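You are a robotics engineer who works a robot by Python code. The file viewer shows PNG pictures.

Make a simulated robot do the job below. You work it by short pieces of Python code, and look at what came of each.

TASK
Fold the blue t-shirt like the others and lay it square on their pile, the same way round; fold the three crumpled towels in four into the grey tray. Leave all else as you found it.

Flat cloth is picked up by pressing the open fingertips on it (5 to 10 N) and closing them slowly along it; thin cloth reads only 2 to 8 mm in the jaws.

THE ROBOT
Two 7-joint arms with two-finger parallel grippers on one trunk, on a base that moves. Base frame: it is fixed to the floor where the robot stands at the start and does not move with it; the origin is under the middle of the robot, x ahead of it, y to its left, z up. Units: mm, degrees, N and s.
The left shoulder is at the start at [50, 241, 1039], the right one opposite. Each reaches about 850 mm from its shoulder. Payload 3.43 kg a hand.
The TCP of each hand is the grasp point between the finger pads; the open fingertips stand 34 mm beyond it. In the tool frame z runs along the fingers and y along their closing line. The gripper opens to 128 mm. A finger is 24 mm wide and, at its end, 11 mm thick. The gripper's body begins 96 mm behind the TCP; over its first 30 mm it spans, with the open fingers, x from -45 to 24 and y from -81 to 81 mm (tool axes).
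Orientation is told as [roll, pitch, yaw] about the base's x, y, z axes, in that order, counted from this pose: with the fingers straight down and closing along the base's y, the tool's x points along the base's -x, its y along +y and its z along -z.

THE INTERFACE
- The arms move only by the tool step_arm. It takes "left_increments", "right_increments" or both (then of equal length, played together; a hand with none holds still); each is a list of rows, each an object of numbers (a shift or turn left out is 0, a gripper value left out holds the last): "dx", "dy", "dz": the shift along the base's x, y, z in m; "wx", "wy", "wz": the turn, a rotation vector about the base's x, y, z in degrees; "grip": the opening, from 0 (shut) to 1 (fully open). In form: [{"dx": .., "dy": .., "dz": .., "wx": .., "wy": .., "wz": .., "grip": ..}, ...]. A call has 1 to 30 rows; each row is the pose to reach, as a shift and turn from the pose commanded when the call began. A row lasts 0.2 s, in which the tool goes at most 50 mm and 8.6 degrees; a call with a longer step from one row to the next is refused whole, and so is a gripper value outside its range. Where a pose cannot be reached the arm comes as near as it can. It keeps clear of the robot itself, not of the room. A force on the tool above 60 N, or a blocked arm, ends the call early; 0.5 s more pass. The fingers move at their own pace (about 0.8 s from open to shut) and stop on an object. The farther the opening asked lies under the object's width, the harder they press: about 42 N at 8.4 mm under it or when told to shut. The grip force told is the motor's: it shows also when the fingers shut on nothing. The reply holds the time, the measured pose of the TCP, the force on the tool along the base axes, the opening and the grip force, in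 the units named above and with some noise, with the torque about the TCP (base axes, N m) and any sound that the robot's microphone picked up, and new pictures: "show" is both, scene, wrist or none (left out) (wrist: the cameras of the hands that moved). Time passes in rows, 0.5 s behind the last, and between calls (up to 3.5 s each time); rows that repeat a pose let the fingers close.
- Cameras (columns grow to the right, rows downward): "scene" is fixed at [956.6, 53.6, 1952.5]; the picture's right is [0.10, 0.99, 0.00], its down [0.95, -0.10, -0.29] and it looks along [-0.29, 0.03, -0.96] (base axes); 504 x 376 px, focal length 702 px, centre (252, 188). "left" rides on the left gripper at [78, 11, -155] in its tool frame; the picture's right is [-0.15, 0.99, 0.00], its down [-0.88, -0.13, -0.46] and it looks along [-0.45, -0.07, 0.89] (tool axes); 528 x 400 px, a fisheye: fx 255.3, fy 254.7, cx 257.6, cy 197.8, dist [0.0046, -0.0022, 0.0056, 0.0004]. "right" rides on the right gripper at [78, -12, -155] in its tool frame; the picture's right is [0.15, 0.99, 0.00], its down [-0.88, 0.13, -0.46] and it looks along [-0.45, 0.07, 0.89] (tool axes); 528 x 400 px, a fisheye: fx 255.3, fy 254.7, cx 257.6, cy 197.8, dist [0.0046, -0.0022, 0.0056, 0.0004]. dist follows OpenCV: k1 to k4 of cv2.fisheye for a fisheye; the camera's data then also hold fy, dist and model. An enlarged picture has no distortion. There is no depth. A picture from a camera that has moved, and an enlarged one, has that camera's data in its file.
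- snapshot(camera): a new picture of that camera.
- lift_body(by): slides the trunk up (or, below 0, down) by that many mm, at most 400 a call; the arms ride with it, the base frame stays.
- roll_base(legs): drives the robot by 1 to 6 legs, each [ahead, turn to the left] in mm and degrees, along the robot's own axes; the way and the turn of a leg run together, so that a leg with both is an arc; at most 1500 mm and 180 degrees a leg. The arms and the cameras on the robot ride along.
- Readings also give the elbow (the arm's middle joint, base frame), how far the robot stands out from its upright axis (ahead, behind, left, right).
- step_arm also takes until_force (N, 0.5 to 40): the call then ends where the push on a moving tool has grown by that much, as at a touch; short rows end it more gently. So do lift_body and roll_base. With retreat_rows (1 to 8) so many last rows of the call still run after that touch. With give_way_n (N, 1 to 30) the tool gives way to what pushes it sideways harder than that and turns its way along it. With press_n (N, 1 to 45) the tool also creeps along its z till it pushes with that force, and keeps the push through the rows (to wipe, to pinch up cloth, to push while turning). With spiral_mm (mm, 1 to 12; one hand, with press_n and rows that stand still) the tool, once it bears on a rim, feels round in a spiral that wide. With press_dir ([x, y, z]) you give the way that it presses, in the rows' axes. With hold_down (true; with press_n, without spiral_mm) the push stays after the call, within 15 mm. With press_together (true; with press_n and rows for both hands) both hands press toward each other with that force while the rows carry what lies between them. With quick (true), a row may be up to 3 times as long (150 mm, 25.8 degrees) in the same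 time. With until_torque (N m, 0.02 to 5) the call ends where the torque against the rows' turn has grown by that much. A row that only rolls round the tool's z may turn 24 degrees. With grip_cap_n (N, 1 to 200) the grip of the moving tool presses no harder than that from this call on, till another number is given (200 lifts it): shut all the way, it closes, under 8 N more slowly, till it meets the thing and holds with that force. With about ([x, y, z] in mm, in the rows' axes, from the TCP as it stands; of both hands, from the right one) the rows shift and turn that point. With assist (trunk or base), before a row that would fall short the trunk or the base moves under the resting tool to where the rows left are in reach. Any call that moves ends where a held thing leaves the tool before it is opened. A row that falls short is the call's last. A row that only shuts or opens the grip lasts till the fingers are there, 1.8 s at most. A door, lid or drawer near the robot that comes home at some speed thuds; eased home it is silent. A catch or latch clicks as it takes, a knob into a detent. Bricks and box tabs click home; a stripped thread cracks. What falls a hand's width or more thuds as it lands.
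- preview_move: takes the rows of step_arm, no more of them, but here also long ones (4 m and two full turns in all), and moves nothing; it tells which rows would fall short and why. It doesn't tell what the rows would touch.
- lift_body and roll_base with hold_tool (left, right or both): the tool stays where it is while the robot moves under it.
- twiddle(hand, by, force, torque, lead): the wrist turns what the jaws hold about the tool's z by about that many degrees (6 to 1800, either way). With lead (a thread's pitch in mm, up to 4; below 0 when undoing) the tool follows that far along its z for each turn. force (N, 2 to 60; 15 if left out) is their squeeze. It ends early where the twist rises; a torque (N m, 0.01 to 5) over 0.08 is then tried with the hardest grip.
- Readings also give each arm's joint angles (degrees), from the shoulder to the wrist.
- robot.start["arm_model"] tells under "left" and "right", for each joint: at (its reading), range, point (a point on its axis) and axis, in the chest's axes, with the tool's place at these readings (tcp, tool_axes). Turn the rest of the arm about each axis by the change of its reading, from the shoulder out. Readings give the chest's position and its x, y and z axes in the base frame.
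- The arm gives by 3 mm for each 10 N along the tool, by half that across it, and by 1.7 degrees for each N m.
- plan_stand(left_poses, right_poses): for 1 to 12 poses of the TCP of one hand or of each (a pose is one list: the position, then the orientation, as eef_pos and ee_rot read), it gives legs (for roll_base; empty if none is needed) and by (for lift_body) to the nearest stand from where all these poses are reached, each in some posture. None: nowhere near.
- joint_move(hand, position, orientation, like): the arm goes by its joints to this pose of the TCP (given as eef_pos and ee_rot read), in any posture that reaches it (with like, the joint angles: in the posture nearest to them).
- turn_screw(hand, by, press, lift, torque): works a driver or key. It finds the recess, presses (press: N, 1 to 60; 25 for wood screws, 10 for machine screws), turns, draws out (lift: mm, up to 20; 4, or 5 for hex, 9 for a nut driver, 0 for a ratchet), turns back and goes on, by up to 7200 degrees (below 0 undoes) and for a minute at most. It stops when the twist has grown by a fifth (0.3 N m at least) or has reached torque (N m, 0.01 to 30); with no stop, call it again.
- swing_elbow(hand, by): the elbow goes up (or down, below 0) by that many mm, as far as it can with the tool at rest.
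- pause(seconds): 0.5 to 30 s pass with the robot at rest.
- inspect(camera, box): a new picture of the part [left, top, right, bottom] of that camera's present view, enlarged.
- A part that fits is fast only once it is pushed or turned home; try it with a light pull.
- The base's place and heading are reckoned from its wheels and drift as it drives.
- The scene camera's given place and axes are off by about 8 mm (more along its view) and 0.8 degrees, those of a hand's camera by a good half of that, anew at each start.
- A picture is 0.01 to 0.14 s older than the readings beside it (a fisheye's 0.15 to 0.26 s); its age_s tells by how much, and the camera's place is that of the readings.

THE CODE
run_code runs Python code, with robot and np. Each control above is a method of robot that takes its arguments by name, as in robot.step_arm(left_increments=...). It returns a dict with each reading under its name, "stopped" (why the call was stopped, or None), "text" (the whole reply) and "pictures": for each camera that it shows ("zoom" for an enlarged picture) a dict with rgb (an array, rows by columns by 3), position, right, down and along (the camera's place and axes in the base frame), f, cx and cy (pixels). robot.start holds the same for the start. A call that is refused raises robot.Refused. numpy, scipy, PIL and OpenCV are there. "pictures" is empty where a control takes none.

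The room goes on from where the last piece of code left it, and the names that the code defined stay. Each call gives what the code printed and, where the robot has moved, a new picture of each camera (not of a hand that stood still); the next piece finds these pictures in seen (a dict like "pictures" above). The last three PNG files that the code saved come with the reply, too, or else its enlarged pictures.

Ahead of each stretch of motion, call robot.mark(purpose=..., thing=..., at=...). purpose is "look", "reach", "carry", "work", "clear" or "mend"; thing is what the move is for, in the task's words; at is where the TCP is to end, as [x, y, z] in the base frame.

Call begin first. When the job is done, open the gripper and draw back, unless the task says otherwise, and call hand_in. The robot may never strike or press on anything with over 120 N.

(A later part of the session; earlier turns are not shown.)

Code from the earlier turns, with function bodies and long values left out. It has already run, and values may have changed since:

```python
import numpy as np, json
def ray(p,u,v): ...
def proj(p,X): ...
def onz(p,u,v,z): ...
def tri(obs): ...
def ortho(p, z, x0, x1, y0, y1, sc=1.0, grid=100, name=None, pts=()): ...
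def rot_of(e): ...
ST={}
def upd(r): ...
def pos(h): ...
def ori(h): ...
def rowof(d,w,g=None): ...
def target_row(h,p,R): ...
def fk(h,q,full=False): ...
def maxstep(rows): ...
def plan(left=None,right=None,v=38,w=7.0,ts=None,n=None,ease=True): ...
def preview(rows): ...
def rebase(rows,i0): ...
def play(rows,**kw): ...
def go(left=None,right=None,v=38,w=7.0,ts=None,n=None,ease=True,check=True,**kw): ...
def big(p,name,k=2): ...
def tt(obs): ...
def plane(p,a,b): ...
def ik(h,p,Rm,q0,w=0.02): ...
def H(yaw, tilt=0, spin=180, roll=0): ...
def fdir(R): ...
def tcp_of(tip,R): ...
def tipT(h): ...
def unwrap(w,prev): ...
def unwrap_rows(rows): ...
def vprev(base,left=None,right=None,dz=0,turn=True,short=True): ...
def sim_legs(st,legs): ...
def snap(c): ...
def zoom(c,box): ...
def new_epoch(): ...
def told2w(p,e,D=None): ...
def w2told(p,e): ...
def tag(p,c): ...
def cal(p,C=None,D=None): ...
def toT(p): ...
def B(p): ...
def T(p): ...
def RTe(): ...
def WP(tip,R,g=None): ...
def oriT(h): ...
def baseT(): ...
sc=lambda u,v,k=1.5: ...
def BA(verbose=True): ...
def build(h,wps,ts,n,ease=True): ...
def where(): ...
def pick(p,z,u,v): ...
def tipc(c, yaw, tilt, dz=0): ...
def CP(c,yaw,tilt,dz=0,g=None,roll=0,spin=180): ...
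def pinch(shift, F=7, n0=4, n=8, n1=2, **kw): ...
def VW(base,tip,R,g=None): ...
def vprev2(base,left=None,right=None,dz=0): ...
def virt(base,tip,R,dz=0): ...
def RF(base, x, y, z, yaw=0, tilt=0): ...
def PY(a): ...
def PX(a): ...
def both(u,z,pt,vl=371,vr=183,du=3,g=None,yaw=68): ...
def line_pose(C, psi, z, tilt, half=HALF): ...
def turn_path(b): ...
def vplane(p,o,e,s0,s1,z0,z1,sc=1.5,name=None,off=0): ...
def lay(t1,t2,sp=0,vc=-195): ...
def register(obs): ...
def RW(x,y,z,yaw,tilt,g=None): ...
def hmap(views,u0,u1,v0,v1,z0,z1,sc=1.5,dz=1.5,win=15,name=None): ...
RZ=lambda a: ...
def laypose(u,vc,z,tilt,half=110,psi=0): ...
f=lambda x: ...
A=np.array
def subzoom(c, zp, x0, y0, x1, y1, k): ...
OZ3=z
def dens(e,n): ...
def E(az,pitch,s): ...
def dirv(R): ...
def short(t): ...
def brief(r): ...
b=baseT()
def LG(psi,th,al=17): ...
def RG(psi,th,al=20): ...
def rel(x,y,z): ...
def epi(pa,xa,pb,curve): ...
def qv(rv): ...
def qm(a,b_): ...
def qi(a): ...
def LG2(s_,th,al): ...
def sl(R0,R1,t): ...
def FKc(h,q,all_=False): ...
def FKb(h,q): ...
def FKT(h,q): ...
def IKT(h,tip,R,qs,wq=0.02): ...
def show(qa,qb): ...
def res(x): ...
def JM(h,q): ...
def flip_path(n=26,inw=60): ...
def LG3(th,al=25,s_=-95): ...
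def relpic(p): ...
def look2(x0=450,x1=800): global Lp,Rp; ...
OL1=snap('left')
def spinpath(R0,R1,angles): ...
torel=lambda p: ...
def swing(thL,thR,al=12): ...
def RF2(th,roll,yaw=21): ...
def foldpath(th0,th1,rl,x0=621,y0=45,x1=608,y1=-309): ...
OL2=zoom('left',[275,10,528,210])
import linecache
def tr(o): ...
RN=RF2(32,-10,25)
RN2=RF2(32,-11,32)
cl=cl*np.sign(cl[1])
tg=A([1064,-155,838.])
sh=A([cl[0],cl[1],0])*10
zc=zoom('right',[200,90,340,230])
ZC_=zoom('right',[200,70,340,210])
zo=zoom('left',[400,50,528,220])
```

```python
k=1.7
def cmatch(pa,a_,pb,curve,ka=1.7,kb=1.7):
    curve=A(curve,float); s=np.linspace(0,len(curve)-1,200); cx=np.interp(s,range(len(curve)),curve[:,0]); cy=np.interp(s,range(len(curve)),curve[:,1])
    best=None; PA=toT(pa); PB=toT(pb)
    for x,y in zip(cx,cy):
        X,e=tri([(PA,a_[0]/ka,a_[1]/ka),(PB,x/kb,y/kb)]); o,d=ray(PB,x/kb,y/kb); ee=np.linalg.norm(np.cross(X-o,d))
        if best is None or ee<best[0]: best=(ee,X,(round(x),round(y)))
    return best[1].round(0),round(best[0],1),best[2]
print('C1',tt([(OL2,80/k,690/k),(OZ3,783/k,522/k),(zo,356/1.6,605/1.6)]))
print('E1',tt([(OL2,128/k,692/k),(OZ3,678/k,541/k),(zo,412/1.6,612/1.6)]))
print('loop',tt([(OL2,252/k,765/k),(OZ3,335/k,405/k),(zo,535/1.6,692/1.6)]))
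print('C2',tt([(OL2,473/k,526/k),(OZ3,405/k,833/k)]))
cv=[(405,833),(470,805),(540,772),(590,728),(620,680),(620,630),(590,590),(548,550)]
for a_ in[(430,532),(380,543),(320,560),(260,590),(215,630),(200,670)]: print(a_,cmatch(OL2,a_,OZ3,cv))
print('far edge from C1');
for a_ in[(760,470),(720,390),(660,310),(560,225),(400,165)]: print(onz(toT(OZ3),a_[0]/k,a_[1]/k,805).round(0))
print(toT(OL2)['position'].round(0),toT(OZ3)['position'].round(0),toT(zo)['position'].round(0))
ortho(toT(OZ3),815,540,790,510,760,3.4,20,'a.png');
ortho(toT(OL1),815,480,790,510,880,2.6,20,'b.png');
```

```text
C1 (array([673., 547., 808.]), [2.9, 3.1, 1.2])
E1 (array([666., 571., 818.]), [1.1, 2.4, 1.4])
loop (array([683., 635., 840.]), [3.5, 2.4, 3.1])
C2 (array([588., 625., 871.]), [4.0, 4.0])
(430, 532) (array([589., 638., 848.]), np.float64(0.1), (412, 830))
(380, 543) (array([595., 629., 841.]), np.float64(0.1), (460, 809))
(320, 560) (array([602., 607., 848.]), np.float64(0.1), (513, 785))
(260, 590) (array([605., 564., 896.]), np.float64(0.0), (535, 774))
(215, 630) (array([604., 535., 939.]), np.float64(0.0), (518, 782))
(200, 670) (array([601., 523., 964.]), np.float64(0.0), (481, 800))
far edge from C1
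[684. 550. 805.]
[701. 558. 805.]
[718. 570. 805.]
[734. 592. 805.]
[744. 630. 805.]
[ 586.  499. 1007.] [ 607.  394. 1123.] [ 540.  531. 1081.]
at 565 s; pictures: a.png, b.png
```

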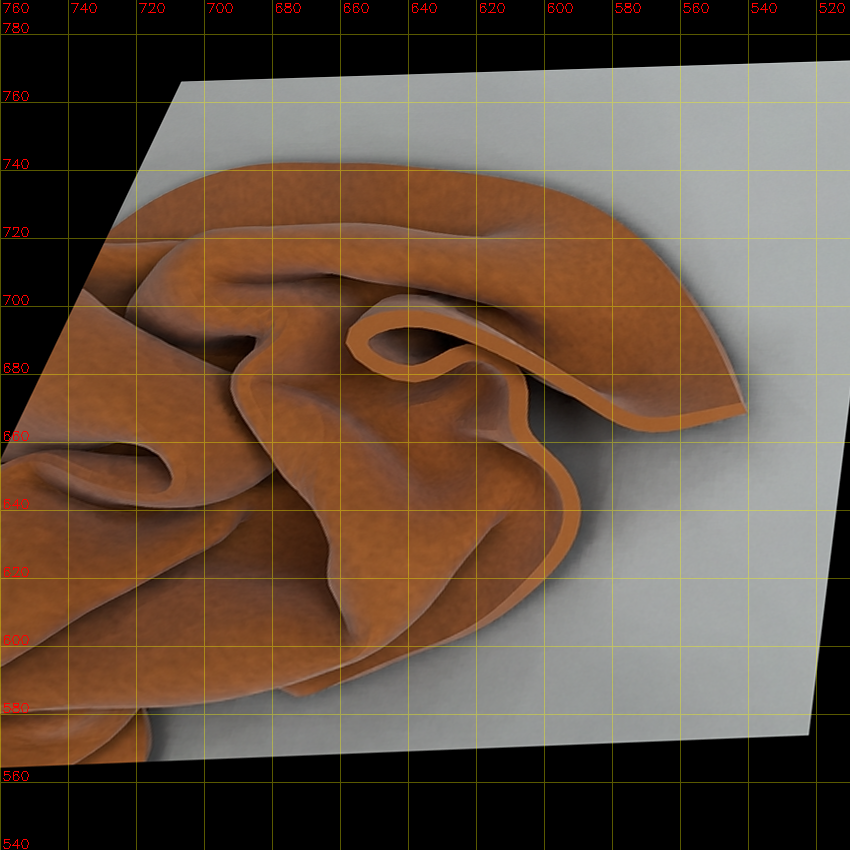

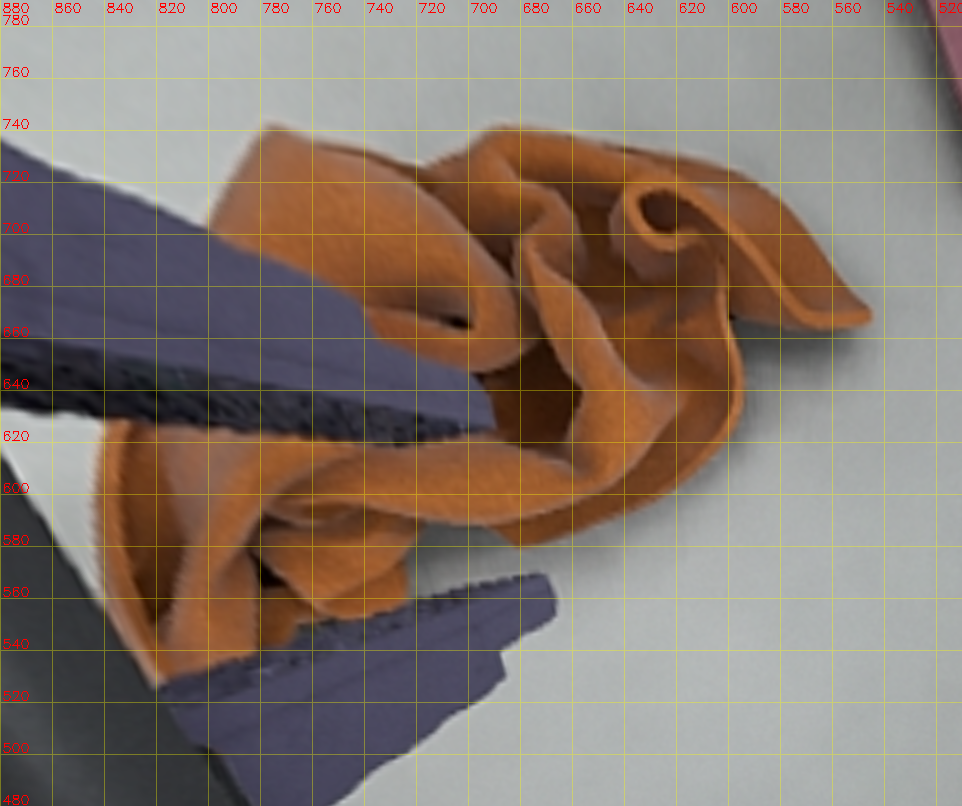

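```python
def bodymin(tip,R):
    # lowest corner of the gripper body (tool: z along fingers, camera on +x)
    zt=dirv(R); xt=R.apply([-1,0,0]); yt=R.apply([0,1,0])
    return min((A(tip)-zt*d+xt*x+yt*y)[2] for d in(130,160) for x in(-45,24) for y in(-81,81))
for az,th,al in((16,55,15),(16,50,15),(5,55,10),(16,45,15)):
    RO=RZ(az)*PY(th)*H(90,al)
    t_=A([678,579,822.])
    RH=LG3(26,10,-90)
    lift=[(A([690,560,920.]),RZ(az)*PY(th-10)*H(100,al)),(A([715,510,1080.]),RZ(21)*PY(32)*H(170,0)),(A([734,465,1250.]),RZ(21)*PY(28)*H(265,0))]
    print(az,th,al,round(bodymin(t_,RO)),short(vprev2(b,left=[(A([640,520,900.]),sl(oriT('left'),RO,0.7)),(t_-A([30,8,-5]),RO),(t_,RO)]+lift))[:200])
    q=A(ST['left_joint angles'])
    for tt_,R_ in [(A([640,520,900.]),sl(oriT('left'),RO,0.7)),(t_,RO)]+lift: q,e=IKT('left',tt_,R_,q); print('   ',q.round(0),round(e,1))
```

```text
16 55 15 821 OK
    [ 78.  43. -87. 132.  44. -93.  25.] 0.0
    [  74.   38. -112.  121.    8.  -90.   13.] 0.0
    [ 85.  37. -94. 122.  40. -95.   6.] 0.0
    [  92.   28.  -64.  106.   67. -106.   58.] 0.0
    [ 116.   10.  -62.   70.   77. -115.  141.] 0.0
16 50 15 833 OK
    [ 79.  43. -85. 129.  49. -92.  21.] 0.0
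    [  75.   39. -109.  120.   15.  -88.    9.] 0.0
    [ 86.  36. -92. 118.  46. -96.   2.] 0.0
    [  92.   29.  -64.  106.   67. -106.   58.] 0.0
    [ 116.   10.  -62.   70.   77. -115.  141.] 0.0
5 55 10 825 OK
    [ 70.  53. -80. 136.  40. -80.  12.] 0.0
    [ 62.  54. -99. 125.  -1. -68.  -4.] 0.0
    [ 78.  49. -86. 127.  37. -81. -11.] 0.0
    [  89.   27.  -60.  106.   64. -109.   57.] 0.0
    [ 116.   10.  -62.   70.   77. -115.  141.] 0.0
16 45 15 845 OK
    [ 80.  43. -83. 127.  55. -91.  18.] 0.0
    [  76.   39. -106.  119.   22.  -87.    4.] 0.0
    [ 87.  35. -90. 114.  52. -96.  -3.] 0.0
    [  93.   29.  -65.  106.   67. -106.   58.] 0.0
    [ 116.   10.  -62.   70.   77. -115.  141.] 0.0
at 565 s; pictures: scene
```

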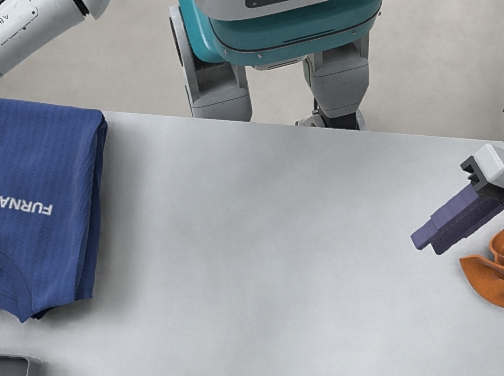

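```python
RO=RZ(16)*PY(54)*H(90,15)
no=RO.apply([0,1,0]); no*=np.sign(no[2]); print(dirv(RO).round(2),no.round(2))
pre=A([640,562,842.])
RL0=oriT('left'); RRn=oriT('right'); ROb=H(82,72)
robot.mark(purpose='reach',thing='corner of the orange towel',at=[float(x) for x in B(tcp_of(A([678,579,822.]),RO))])
go(left=[WP((665,490,945),sl(RL0,RO,0.4),30),WP((635,535,890),sl(RL0,RO,0.85),28),WP(pre,RO,28)],
   right=[WP((1000,-130,975),sl(RRn,ROb,0.15),44),WP((880,-10,1020),sl(RRn,ROb,0.6),50),WP((770,90,1030),ROb,56)],v=30)
where()
Zl=zoom('left',[170,60,370,260]); big(Zl,'a.png',1.6)
Zr=zoom('right',[150,40,290,180]); big(Zr,'b.png',1.6)
zs=zoom('scene',[420,220,504,320]); big(zs,'c.png',1.6)
```

```text
[ 0.68  0.46 -0.57] [0.57 0.16 0.81]
t 570.0 stopped: None []
left tip [639.8 562.1 841.4] dir [ 0.68  0.47 -0.57] w 29.6 F [1.2, -1.1, 2.4] q [75.0, 38.9, -111.9, 129.7, 9.5, -97.6, 14.3]
right tip [ 769.3   89.8 1029.6] dir [ 0.13  0.94 -0.31] w 54.8 F [2.9, -4.1, -0.8] q [66.4, 99.3, -77.5, 107.8, -14.0, 50.7, -90.2]
base [247.2 214.2  21. ] chest z 1157.3
at 570 s; pictures: scene, right, left, a.png, b.png, c.png
```

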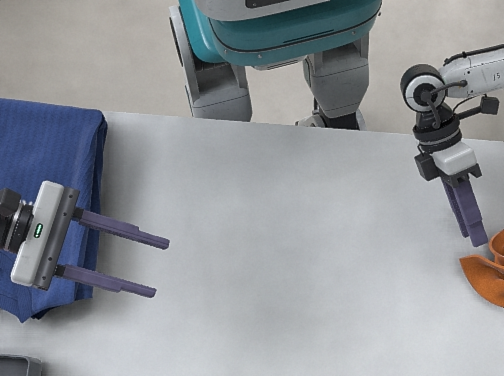

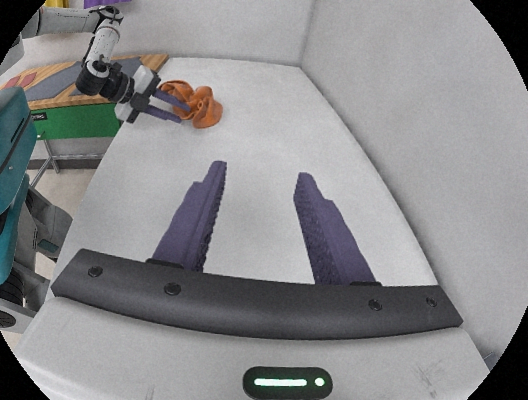

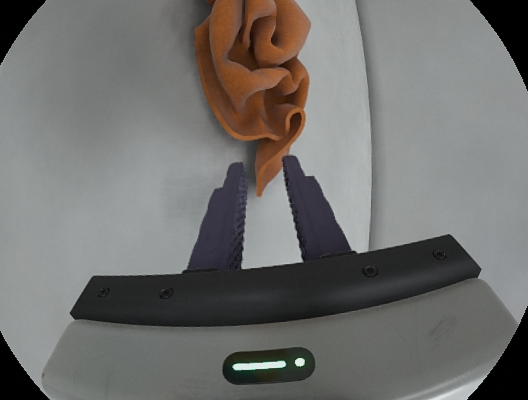

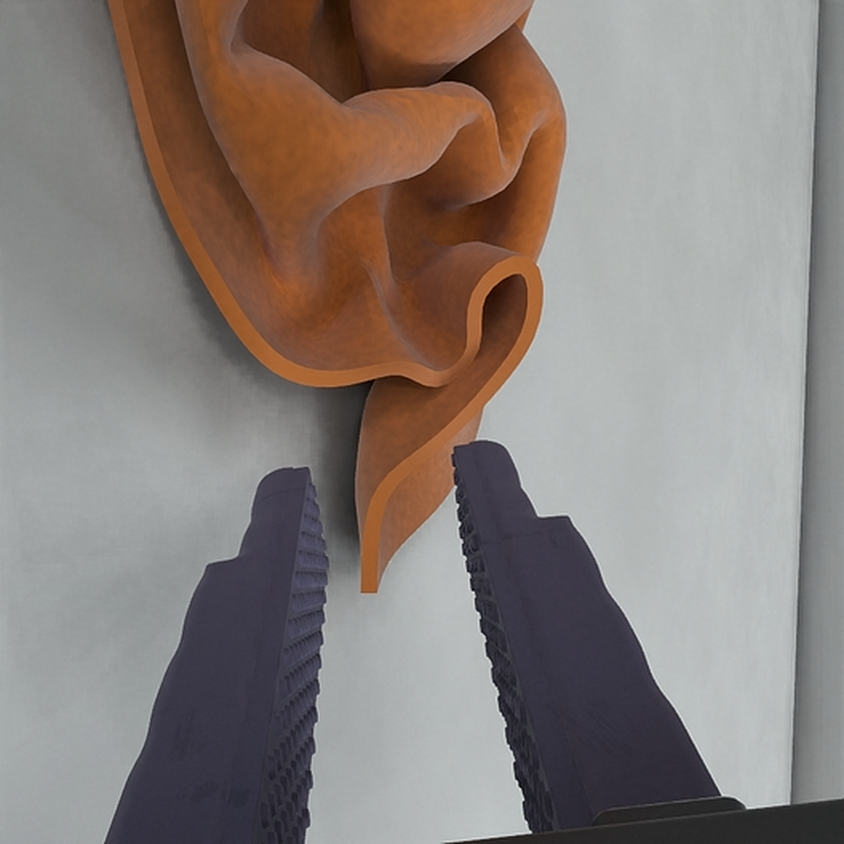

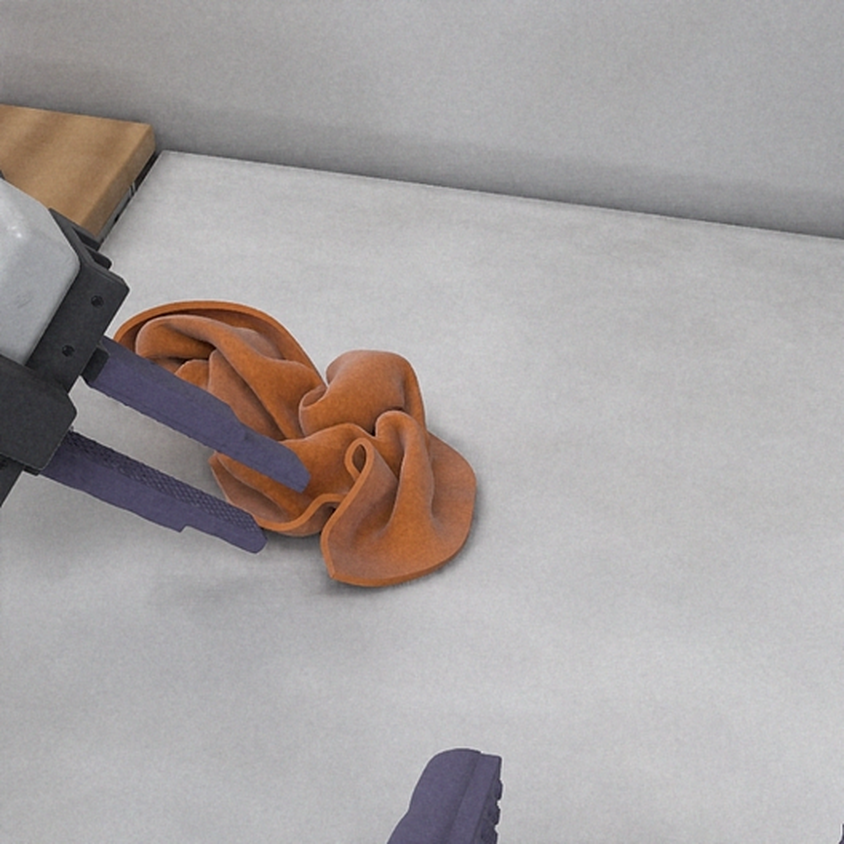

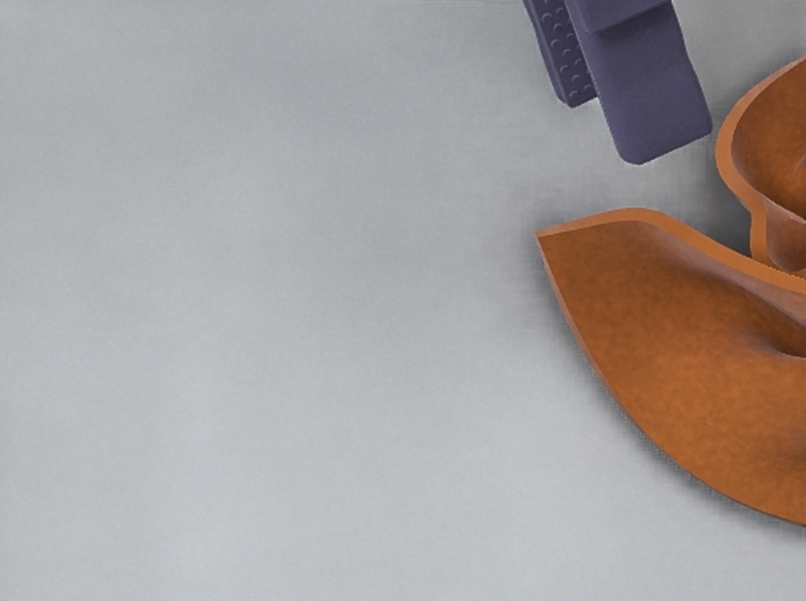

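```python
k=1.6
print('C1',tt([(Zl,369/k,592/k),(Zr,333/k,577/k)]))
print('E1',tt([(Zl,378/k,500/k),(Zr,325/k,538/k)]))
cv=[(333,577),(326,555),(325,535),(335,515),(352,495),(365,470),(368,450)]
for a_ in[(370,550),(378,500),(405,465),(450,430),(490,385)]: print(a_,cmatch(Zl,a_,Zr,cv,1.6,1.6))
print('S bend',tt([(Zl,438/k,380/k),(Zr,335/k,500/k)]))
for p in[(678,579,822),(680,570,822)]:
    print(p,(proj(toT(Zl),A(p,float))*k).round(0))
```

```text
C1 (array([670., 542., 817.]), [0.4, 0.4])
E1 (array([664., 566., 825.]), [0.8, 0.8])
(370, 550) (array([666., 553., 820.]), np.float64(0.0), (328, 560))
(378, 500) (array([664., 565., 824.]), np.float64(0.0), (325, 542))
(405, 465) (array([666., 574., 830.]), np.float64(0.0), (331, 524))
(450, 430) (array([674., 583., 838.]), np.float64(0.0), (346, 503))
(490, 385) (array([680., 595., 845.]), np.float64(0.1), (359, 482))
S bend (array([668., 594., 836.]), [1.9, 1.9])
(678, 579, 822) [407. 455.]
(680, 570, 822) [410. 490.]
at 570 s; pictures: none, as the robot has not moved
```

```python
RO=RZ(14)*PY(56)*H(90,13)
no=RO.apply([0,1,0]); no*=np.sign(no[2])
lf1=A([654,551,813.5]); lf2=A([682,567,812.5])
print(bodymin(lf2+2.5*no,RO))
go(left=[WP(lf1+13*no,RO,26),WP(lf2+13*no,RO,26)],v=13)
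go(left=[WP(lf2+4*no,RO,0)],n=4)
where()
Zl=zoom('left',[190,90,350,250]); big(Zl,'a.png',1.5)
Zr=zoom('right',[170,85,240,155]); big(Zr,'b.png',1.5)
```

```text
812.5918613853389
t 571.6 stopped: None []
t 572.7 stopped: None []
left tip [684.2 567.8 816.3] dir [ 0.74  0.41 -0.54] w 2.4 F [-0.8, 0.6, 0.9] q [74.2, 38.5, -114.2, 120.5, 3.6, -85.6, 14.2]
right tip [ 769.5   89.5 1029.3] dir [ 0.13  0.94 -0.31] w 54.8 F [2.8, -3.9, -0.1] q [71.2, 99.2, -81.7, 107.7, -15.3, 51.0, -89.1]
base [247.2 214.2  21. ] chest z 1157.4
at 573 s; pictures: scene, left, a.png, b.png
```

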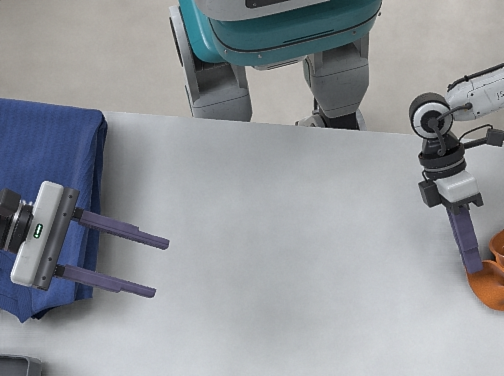

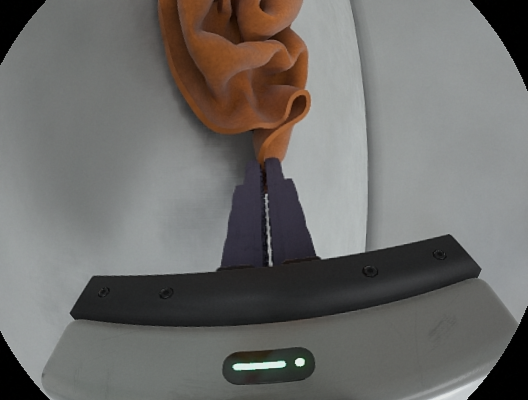

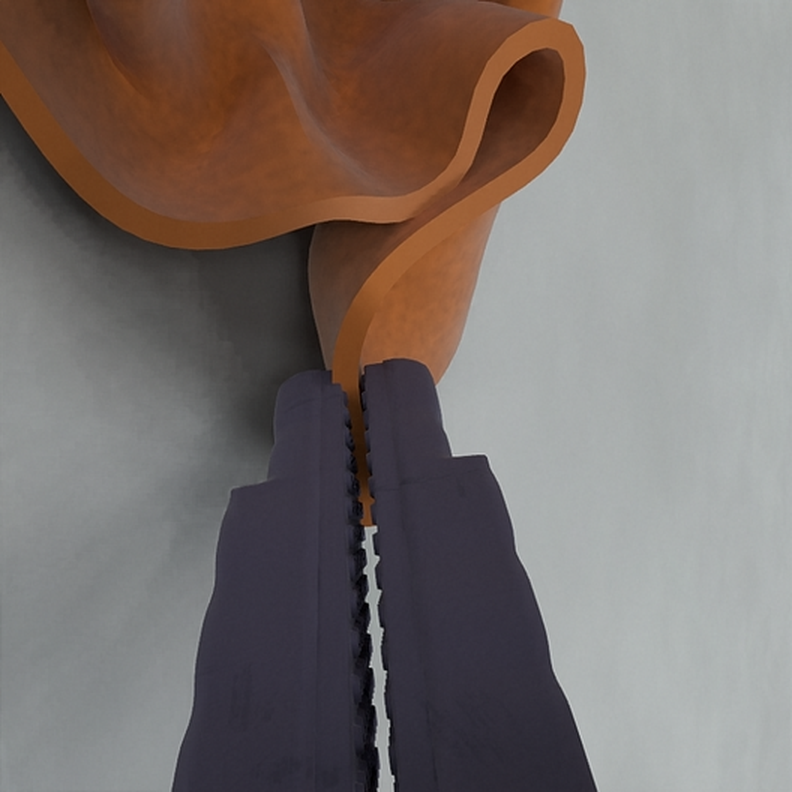

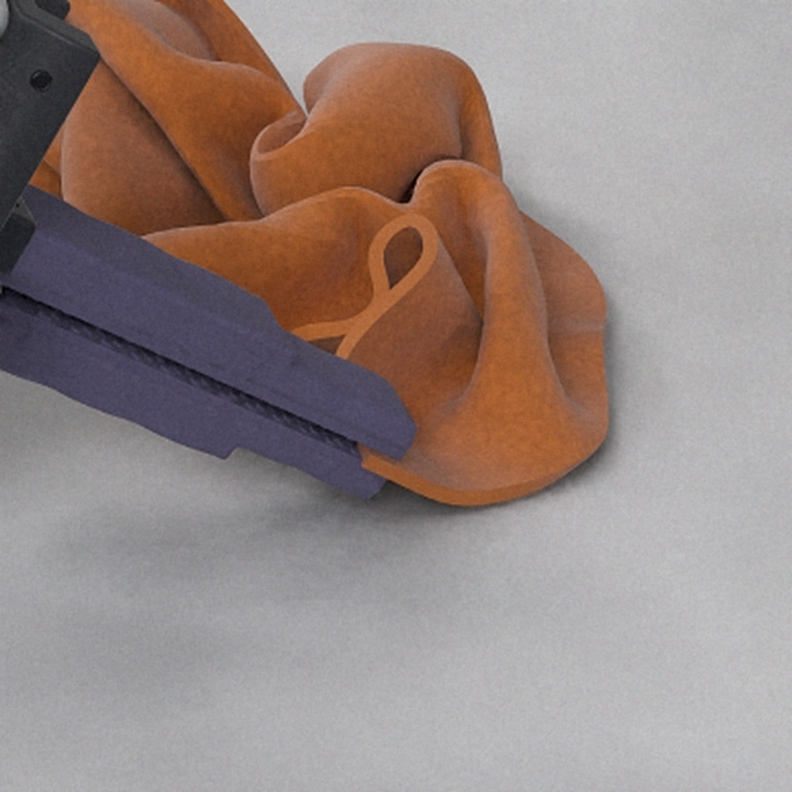

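```python
lift=[(A([684,572,890.]),RZ(15)*PY(48)*H(95,12)),(A([690,575,1000.]),RZ(18)*PY(38)*H(135,5)),(A([705,545,1130.]),RZ(21)*PY(31)*H(195,0)),(A([725,490,1235.]),RZ(21)*PY(30)*H(245,0)),(A([734,465,1275.]),RZ(21)*PY(30)*H(265,0))]
robot.mark(purpose='work',thing='orange towel',at=[float(x) for x in B(tcp_of(*lift[-1]))])
go(left=[WP(*x) for x in lift],v=32,w=7.3)
where()
```

```text
t 579.2 stopped: None []
left tip [ 733.9  464.6 1274.7] dir [ 0.47  0.18 -0.86] w 2.4 F [-0.2, 0.7, -0.6] q [127.3, 12.6, -77.3, 67.1, 91.1, -105.6, 140.6]
right tip [ 769.9   89.7 1029.6] dir [ 0.13  0.94 -0.31] w 54.8 F [2.4, -3.2, 0.4] q [71.3, 99.1, -81.6, 107.7, -15.4, 51.0, -88.9]
base [247.2 214.2  21. ] chest z 1157.3
at 579 s; pictures: scene, left
```

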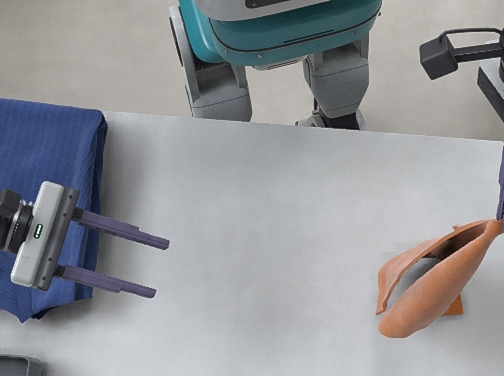

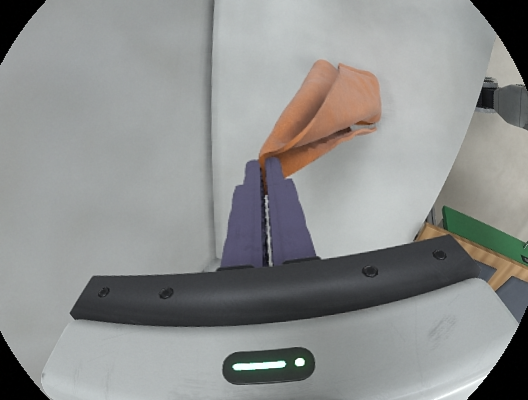

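```python
S=snap('scene'); Rp=snap('right'); Lp=snap('left')
Zs=zoom('scene',[320,150,504,350]); Zr=zoom('right',[130,0,330,200]); Zl=zoom('left',[140,20,400,280])
for z,n in ((Zs,'a.png'),(Zr,'b.png'),(Zl,'c.png')): big(z,n,1.6)
```

```text
at 581 s; pictures: a.png, b.png, c.png
```

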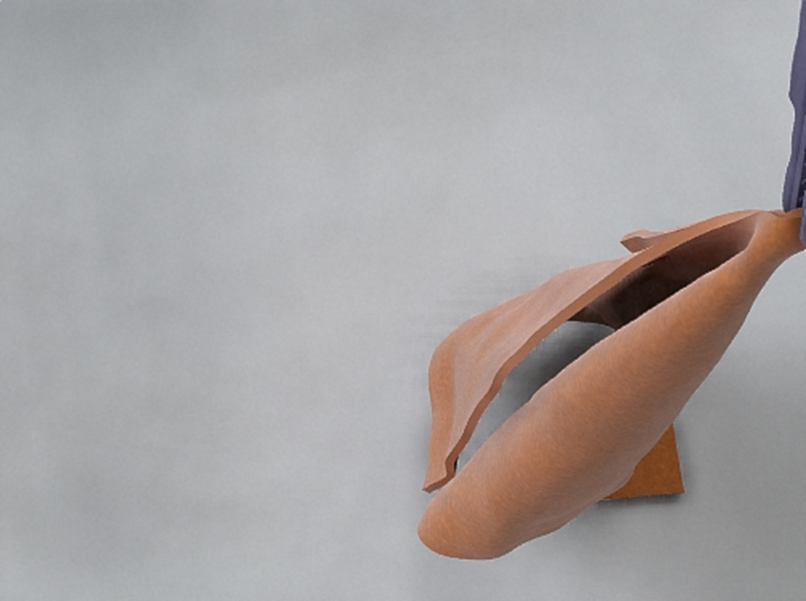

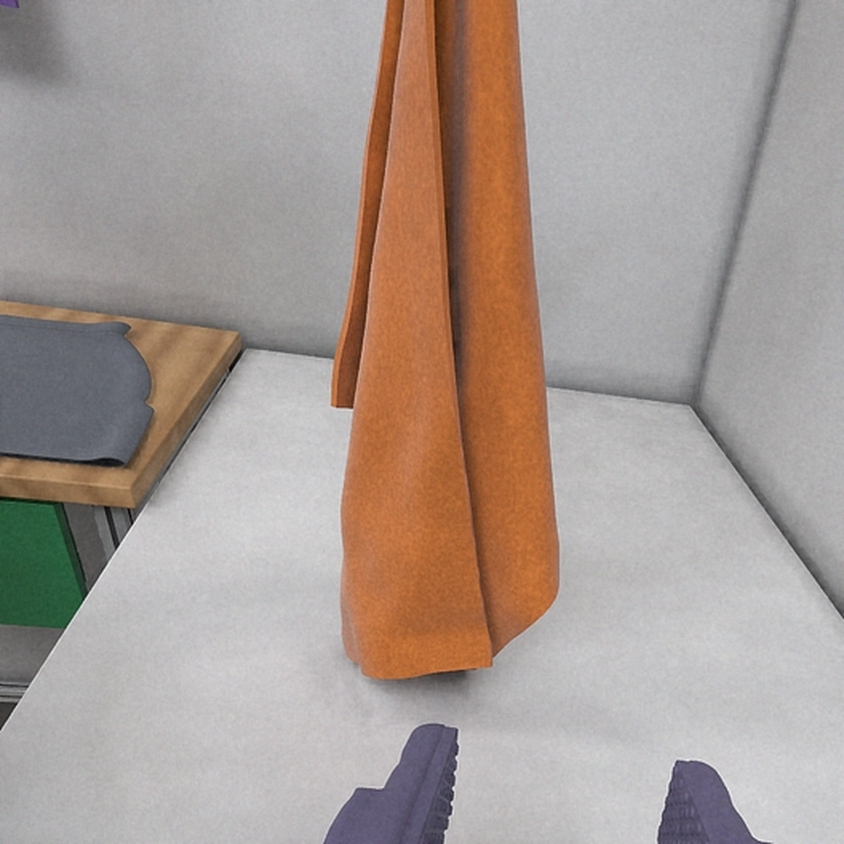

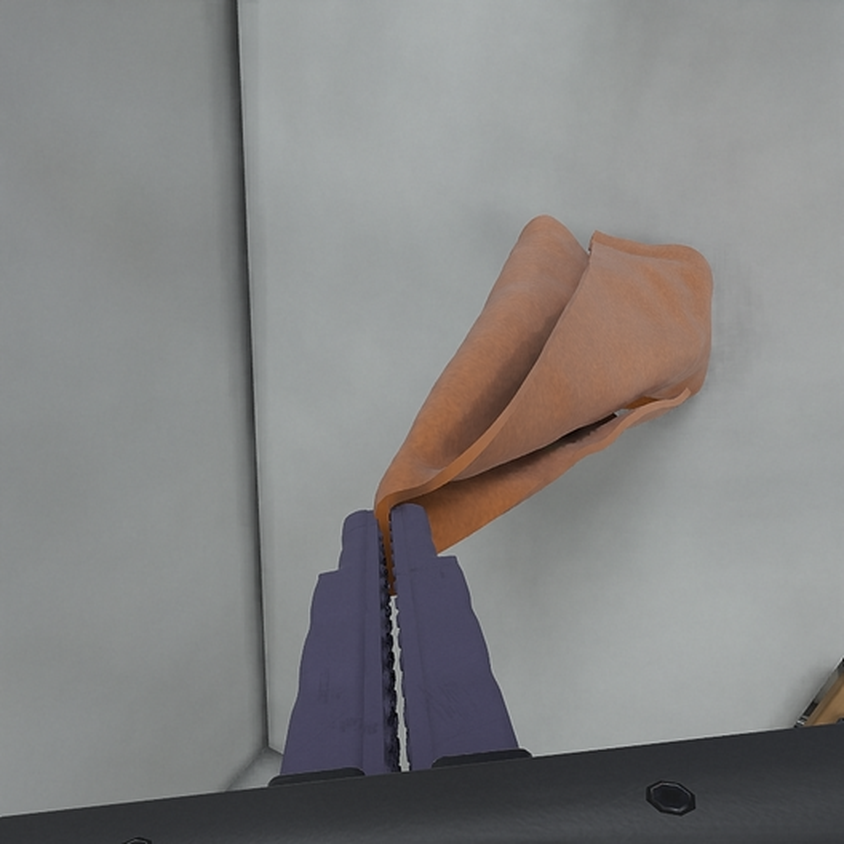

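```python
k=1.6; g=tipT('left')
for n,o in(('C2',[(Zr,490/k,666/k),(Zs,425/k,489/k),(Zl,595/k,233/k)]),('C2 RL',[(Zr,490/k,666/k),(Zl,595/k,233/k)]),('other',[(Zr,335/k,405/k),(Zs,623/k,243/k),(Zl,688/k,390/k)]),('fold',[(Zr,366/k,676/k),(Zl,703/k,252/k)]),('tube',[(Zr,556/k,598/k),(Zl,543/k,216/k)])):
    X,e=tt(o); print(n,X,e,round(np.linalg.norm(X-g)))
print(onz(toT(Zs),683/k,492/k,804).round(0))
```

```text
C2 [782. 410. 859.] [2.9, 5.1, 2.8] 422
C2 RL [779. 408. 862.] [0.3, 0.3] 419
other [675. 473. 996.] [3.6, 8.5, 5.9] 285
fold [696. 411. 845.] [3.3, 3.3] 435
tube [811. 398. 922.] [5.6, 5.6] 367
[770. 558. 804.]
at 581 s; pictures: none, as the robot has not moved
```

```python
L=[WP(A([732,460,1305.]),RZ(21)*PY(31)*H(235,0)),WP(A([730,455,1335.]),RZ(21)*PY(32)*H(185,0))]
robot.mark(purpose='work',thing='orange towel',at=[float(x) for x in L[-1][0]])
go(left=L,w=7.0)
where()
```

```text
t 584.2 stopped: None []
left tip [ 730.   454.8 1334.9] dir [ 0.49  0.19 -0.85] w 2.4 F [0.0, 1.2, -0.9] q [134.5, 6.0, -78.4, 52.9, 92.5, -108.0, 53.7]
right tip [ 769.9   89.8 1029.6] dir [ 0.13  0.94 -0.31] w 54.8 F [2.8, -3.7, -0.9] q [71.2, 99.1, -81.7, 107.7, -15.4, 50.9, -89.0]
base [247.2 214.2  21. ] chest z 1157.6
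at 584 s; pictures: scene, left
```

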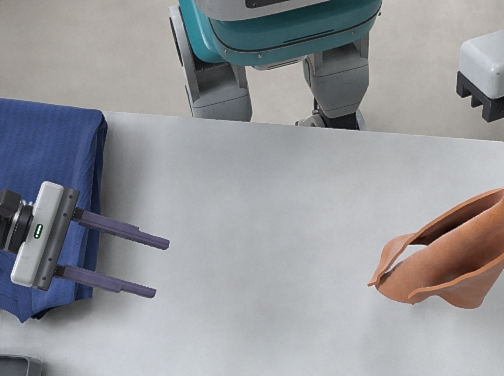

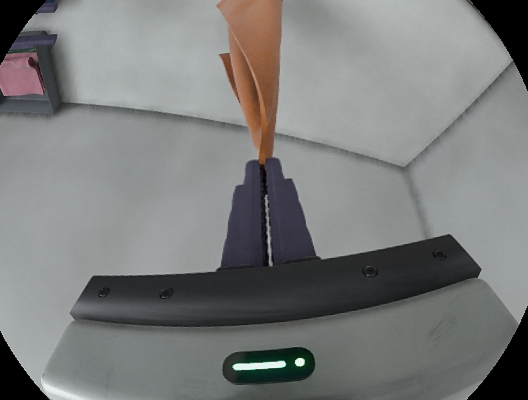

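```python
S=snap('scene'); Rp=snap('right'); Lp=snap('left')
Zs=zoom('scene',[320,150,504,350]); Zr=zoom('right',[130,0,330,200]); Zl=zoom('left',[150,0,390,240])
for z,n in ((Zs,'a.png'),(Zr,'b.png'),(Zl,'c.png')): big(z,n,1.6)
```

```text
at 586 s; pictures: a.png, b.png, c.png
```

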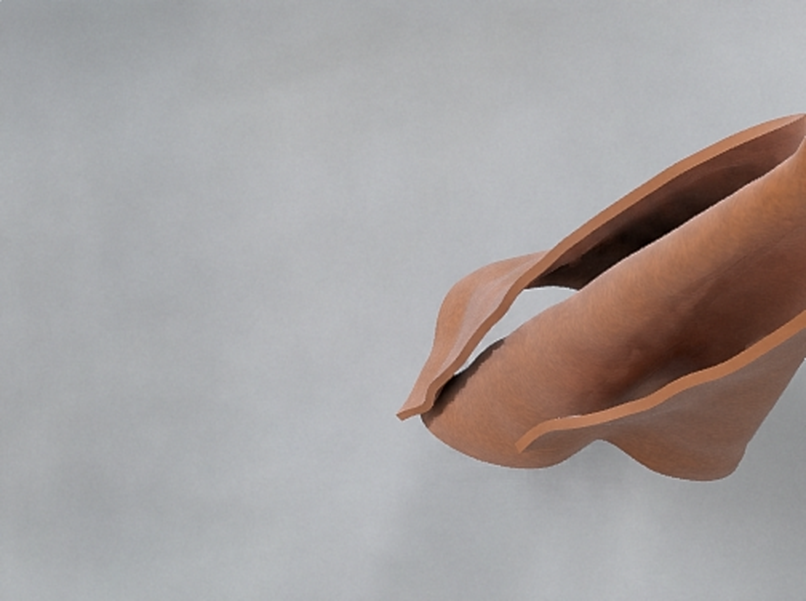

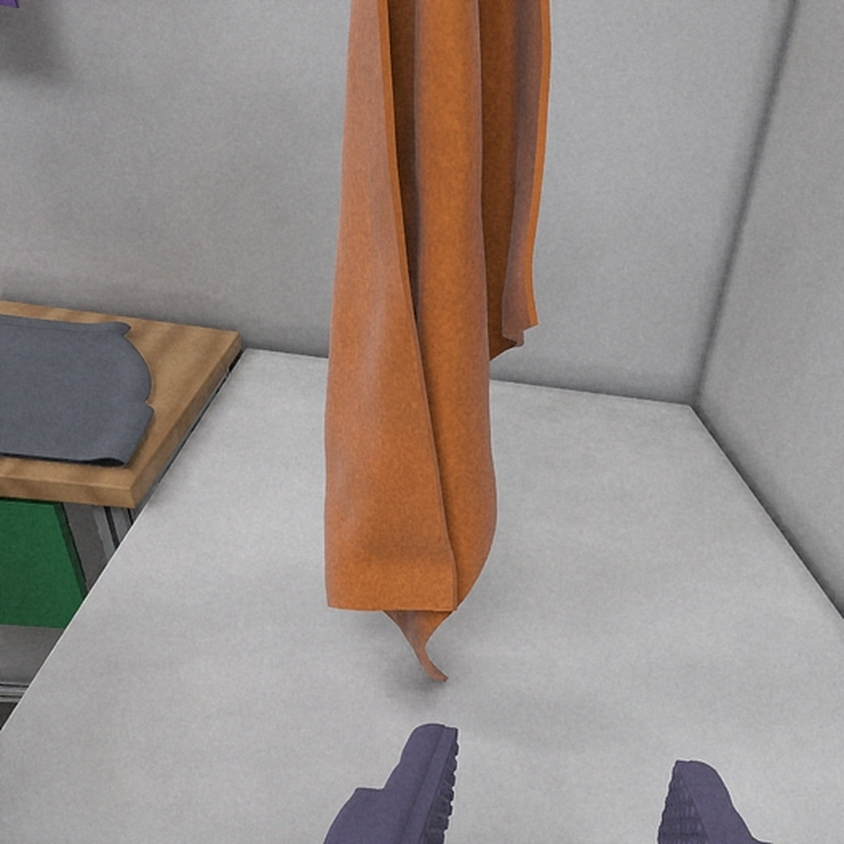

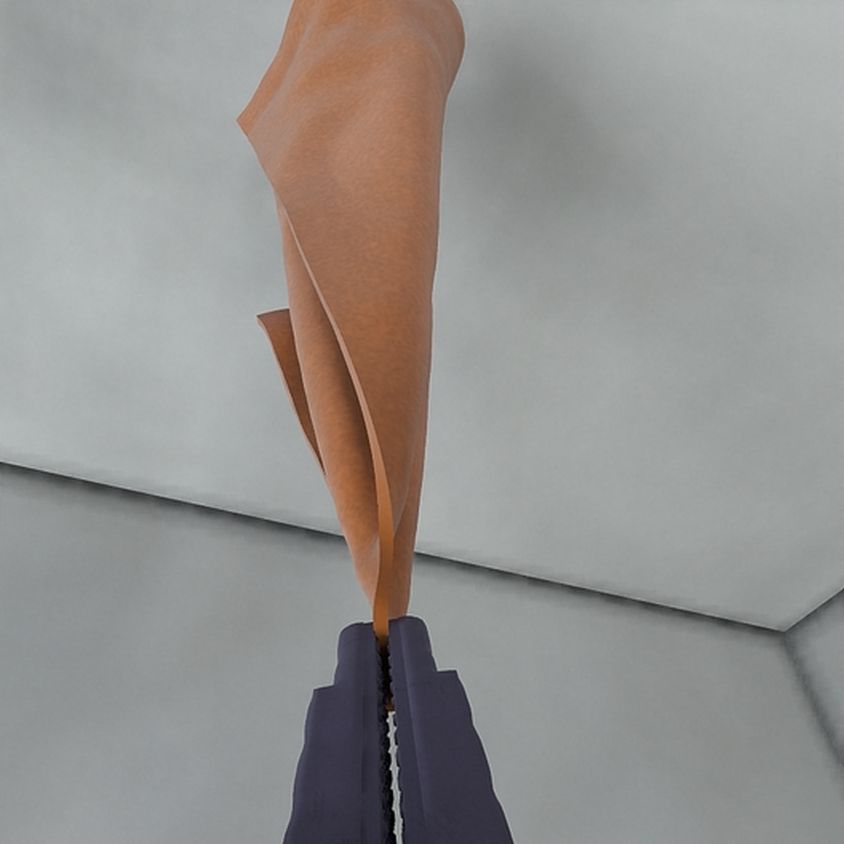

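```python
g=tipT('left')
for n,o in(('C2',[(Zr,456/k,610/k),(Zs,399/k,416/k),(Zl,238/k,121/k)]),('other',[(Zr,534/k,324/k),(Zs,519/k,450/k),(Zl,258/k,316/k)]),('fold',[(Zr,328/k,604/k),(Zs,470/k,272/k)]),('tube',[(Zr,496/k,520/k),(Zs,500/k,466/k)])):
    X,e=tt(o); print(n,X,e,round(np.linalg.norm(X-g)))
for z in (920,): ortho(toT(Zs),z,620,860,330,560,3.6,20,'a.png')
```

```text
C2 [754. 385. 913.] [2.7, 5.4, 4.1] 428
other [ 788.  413. 1066.] [4.7, 6.7, 3.3] 278
fold [673. 424. 889.] [5.1, 5.1] 451
tube [780. 429. 956.] [5.5, 5.5] 383
at 586 s; pictures: a.png
```

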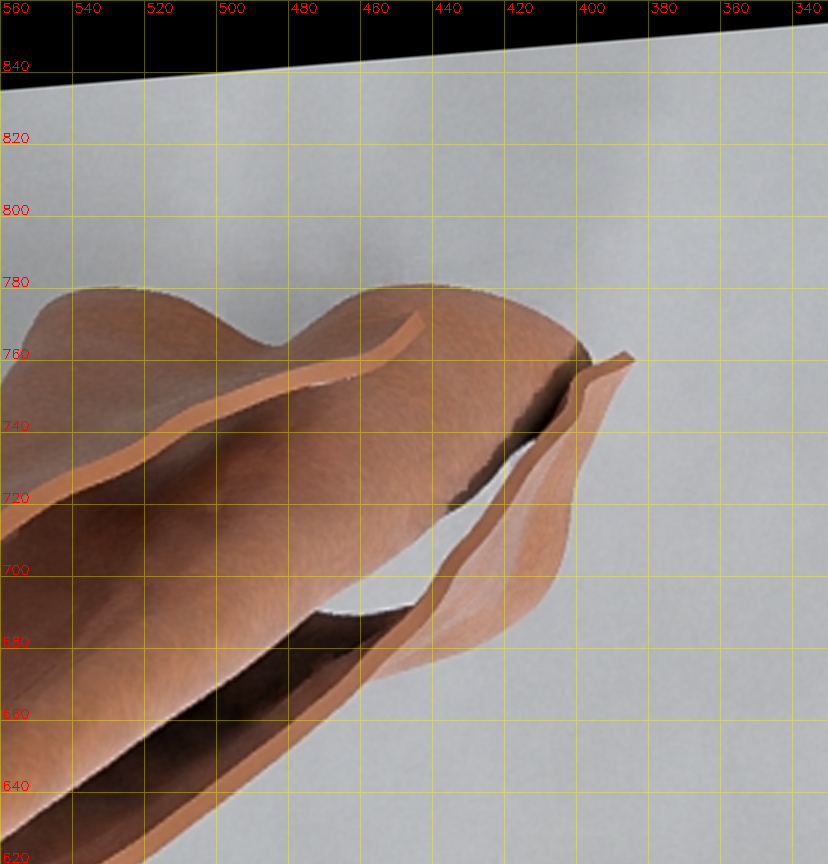

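```python
L=[WP(A([745,455,1337.]),RZ(21)*PY(32)*H(145,0)),WP(A([760,455,1338.]),RZ(21)*PY(32)*H(103,0))]
go(left=L,w=7.0)
where()
```

```text
t 591.3 stopped: None []
left tip [ 759.7  454.6 1337.8] dir [ 0.5   0.18 -0.85] w 2.4 F [0.4, 0.0, 0.1] q [134.4, 0.5, -80.5, 41.4, 91.3, -105.4, -34.8]
right tip [ 769.9   89.7 1029.6] dir [ 0.13  0.94 -0.31] w 54.8 F [3.4, -3.5, -1.1] q [71.2, 99.1, -81.7, 107.7, -15.4, 50.9, -89.0]
base [247.2 214.2  21. ] chest z 1157.7
at 591 s; pictures: scene, left
```

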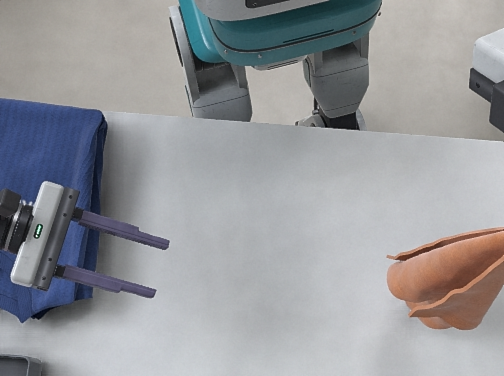

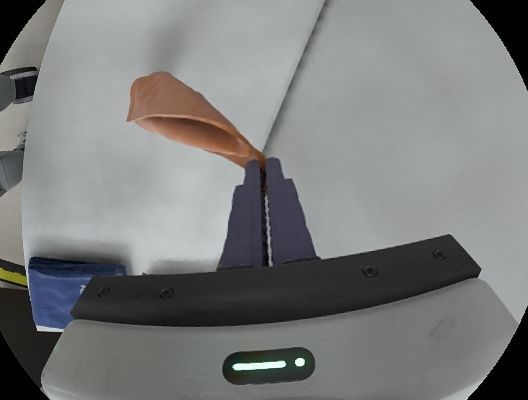

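```python
S=snap('scene'); Rp=snap('right'); Lp=snap('left')
Zs=zoom('scene',[320,180,504,376]); Zr=zoom('right',[130,0,330,200]); Zl=zoom('left',[130,30,370,270])
for z,n in ((Zs,'a.png'),(Zr,'b.png'),(Zl,'c.png')): big(z,n,1.6)
```

```text
at 592 s; pictures: a.png, b.png, c.png
```

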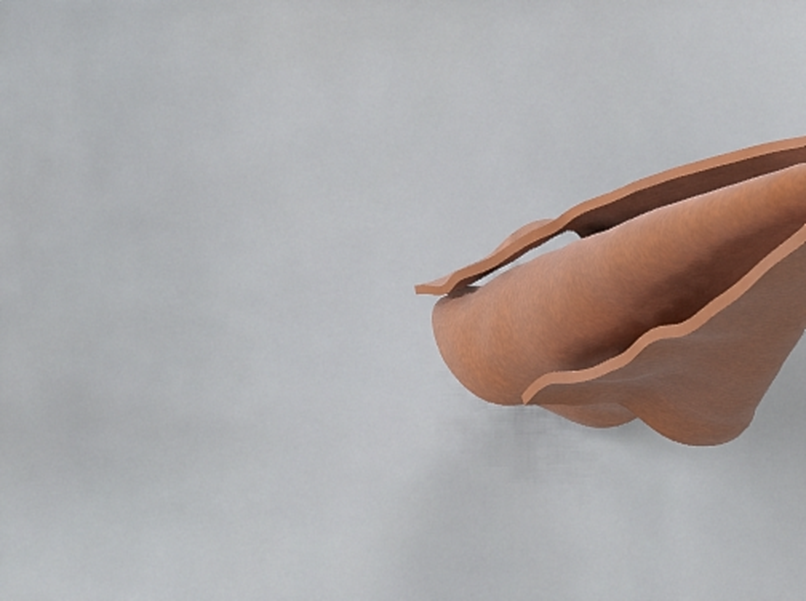

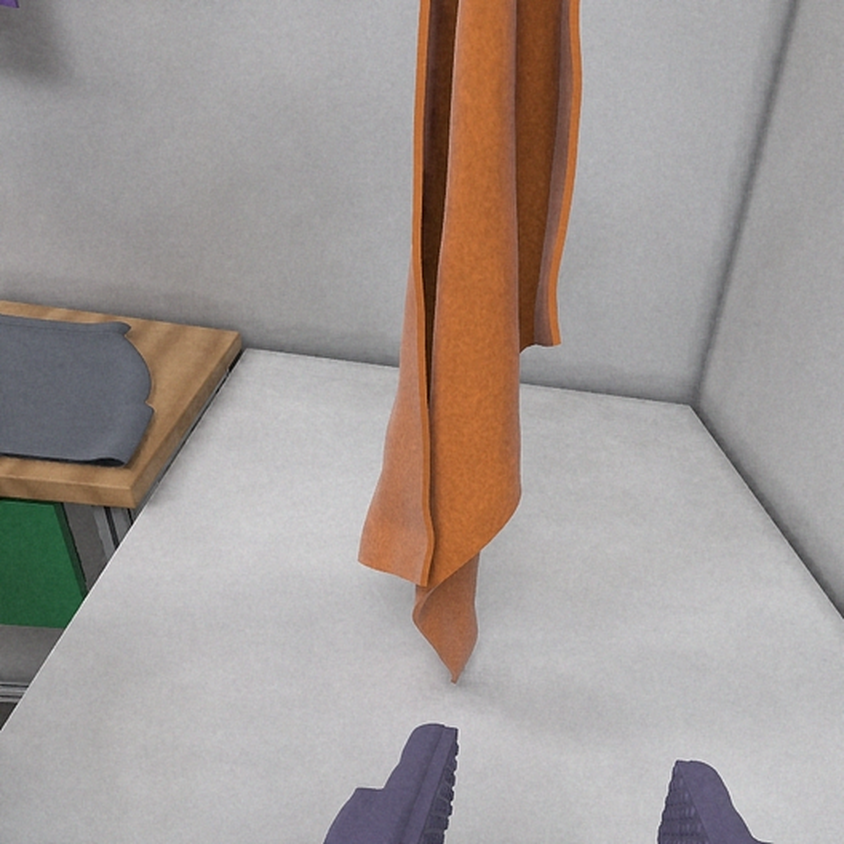

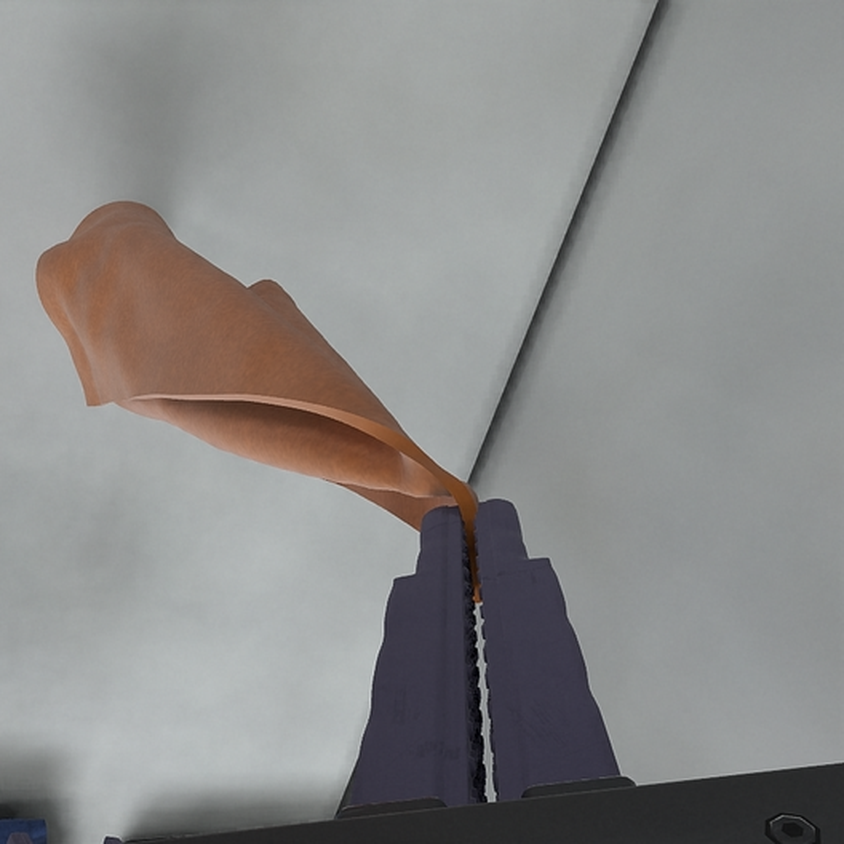

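```python
g=tipT('left')
X,e=tt([(Zr,421/k,585/k),(Zl,88/k,405/k)]); print('C2 RL',X,e,round(np.linalg.norm(X-g)))
print(tt([(Zr,421/k,585/k),(Zs,416/k,290/k),(Zl,88/k,405/k)]))
print('fold',tt([(Zr,359/k,561/k),(Zl,38/k,265/k)]))
ZrA,ZlA=Zr,Zl
RGc=H(99,80); d=dirv(RGc)
tg=X+A([-4,24,11]); pre=tg-70*d
print(tg,short(vprev2(b,right=[(pre,RGc),(tg,RGc)])))
robot.mark(purpose='reach',thing='second corner of the orange towel',at=[float(x) for x in B(tcp_of(tg,RGc))])
go(right=[WP((755,220,980),H(90,77),44),WP(pre,RGc,28)])
where()
Zr=zoom('right',[190,70,350,230]); big(Zr,'a.png',1.6)
Zs=zoom('scene',[320,200,450,300]); big(Zs,'b.png',1.6)
Zl=zoom('left',[90,60,210,180]); big(Zl,'c.png',1.6)
```

```text
C2 RL [730. 393. 926.] [0.6, 0.6] 417
(array([733., 394., 924.]), [4.0, 6.4, 3.1])
fold (array([686., 469., 901.]), [0.8, 0.8])
[726. 417. 937.] OK
t 594.7 stopped: None []
left tip [ 759.9  454.4 1337.7] dir [ 0.5   0.19 -0.85] w 2.4 F [0.6, -0.5, 0.2] q [134.3, 0.6, -80.5, 41.8, 91.3, -105.4, -34.6]
right tip [737.  348.8 949.2] dir [-0.16  0.97 -0.17] w 28.8 F [1.3, -2.3, -0.4] q [65.2, 55.9, -86.4, 96.5, -12.0, 35.5, -102.0]
base [247.2 214.2  21. ] chest z 1158.3
at 595 s; pictures: scene, right, a.png, b.png, c.png
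```

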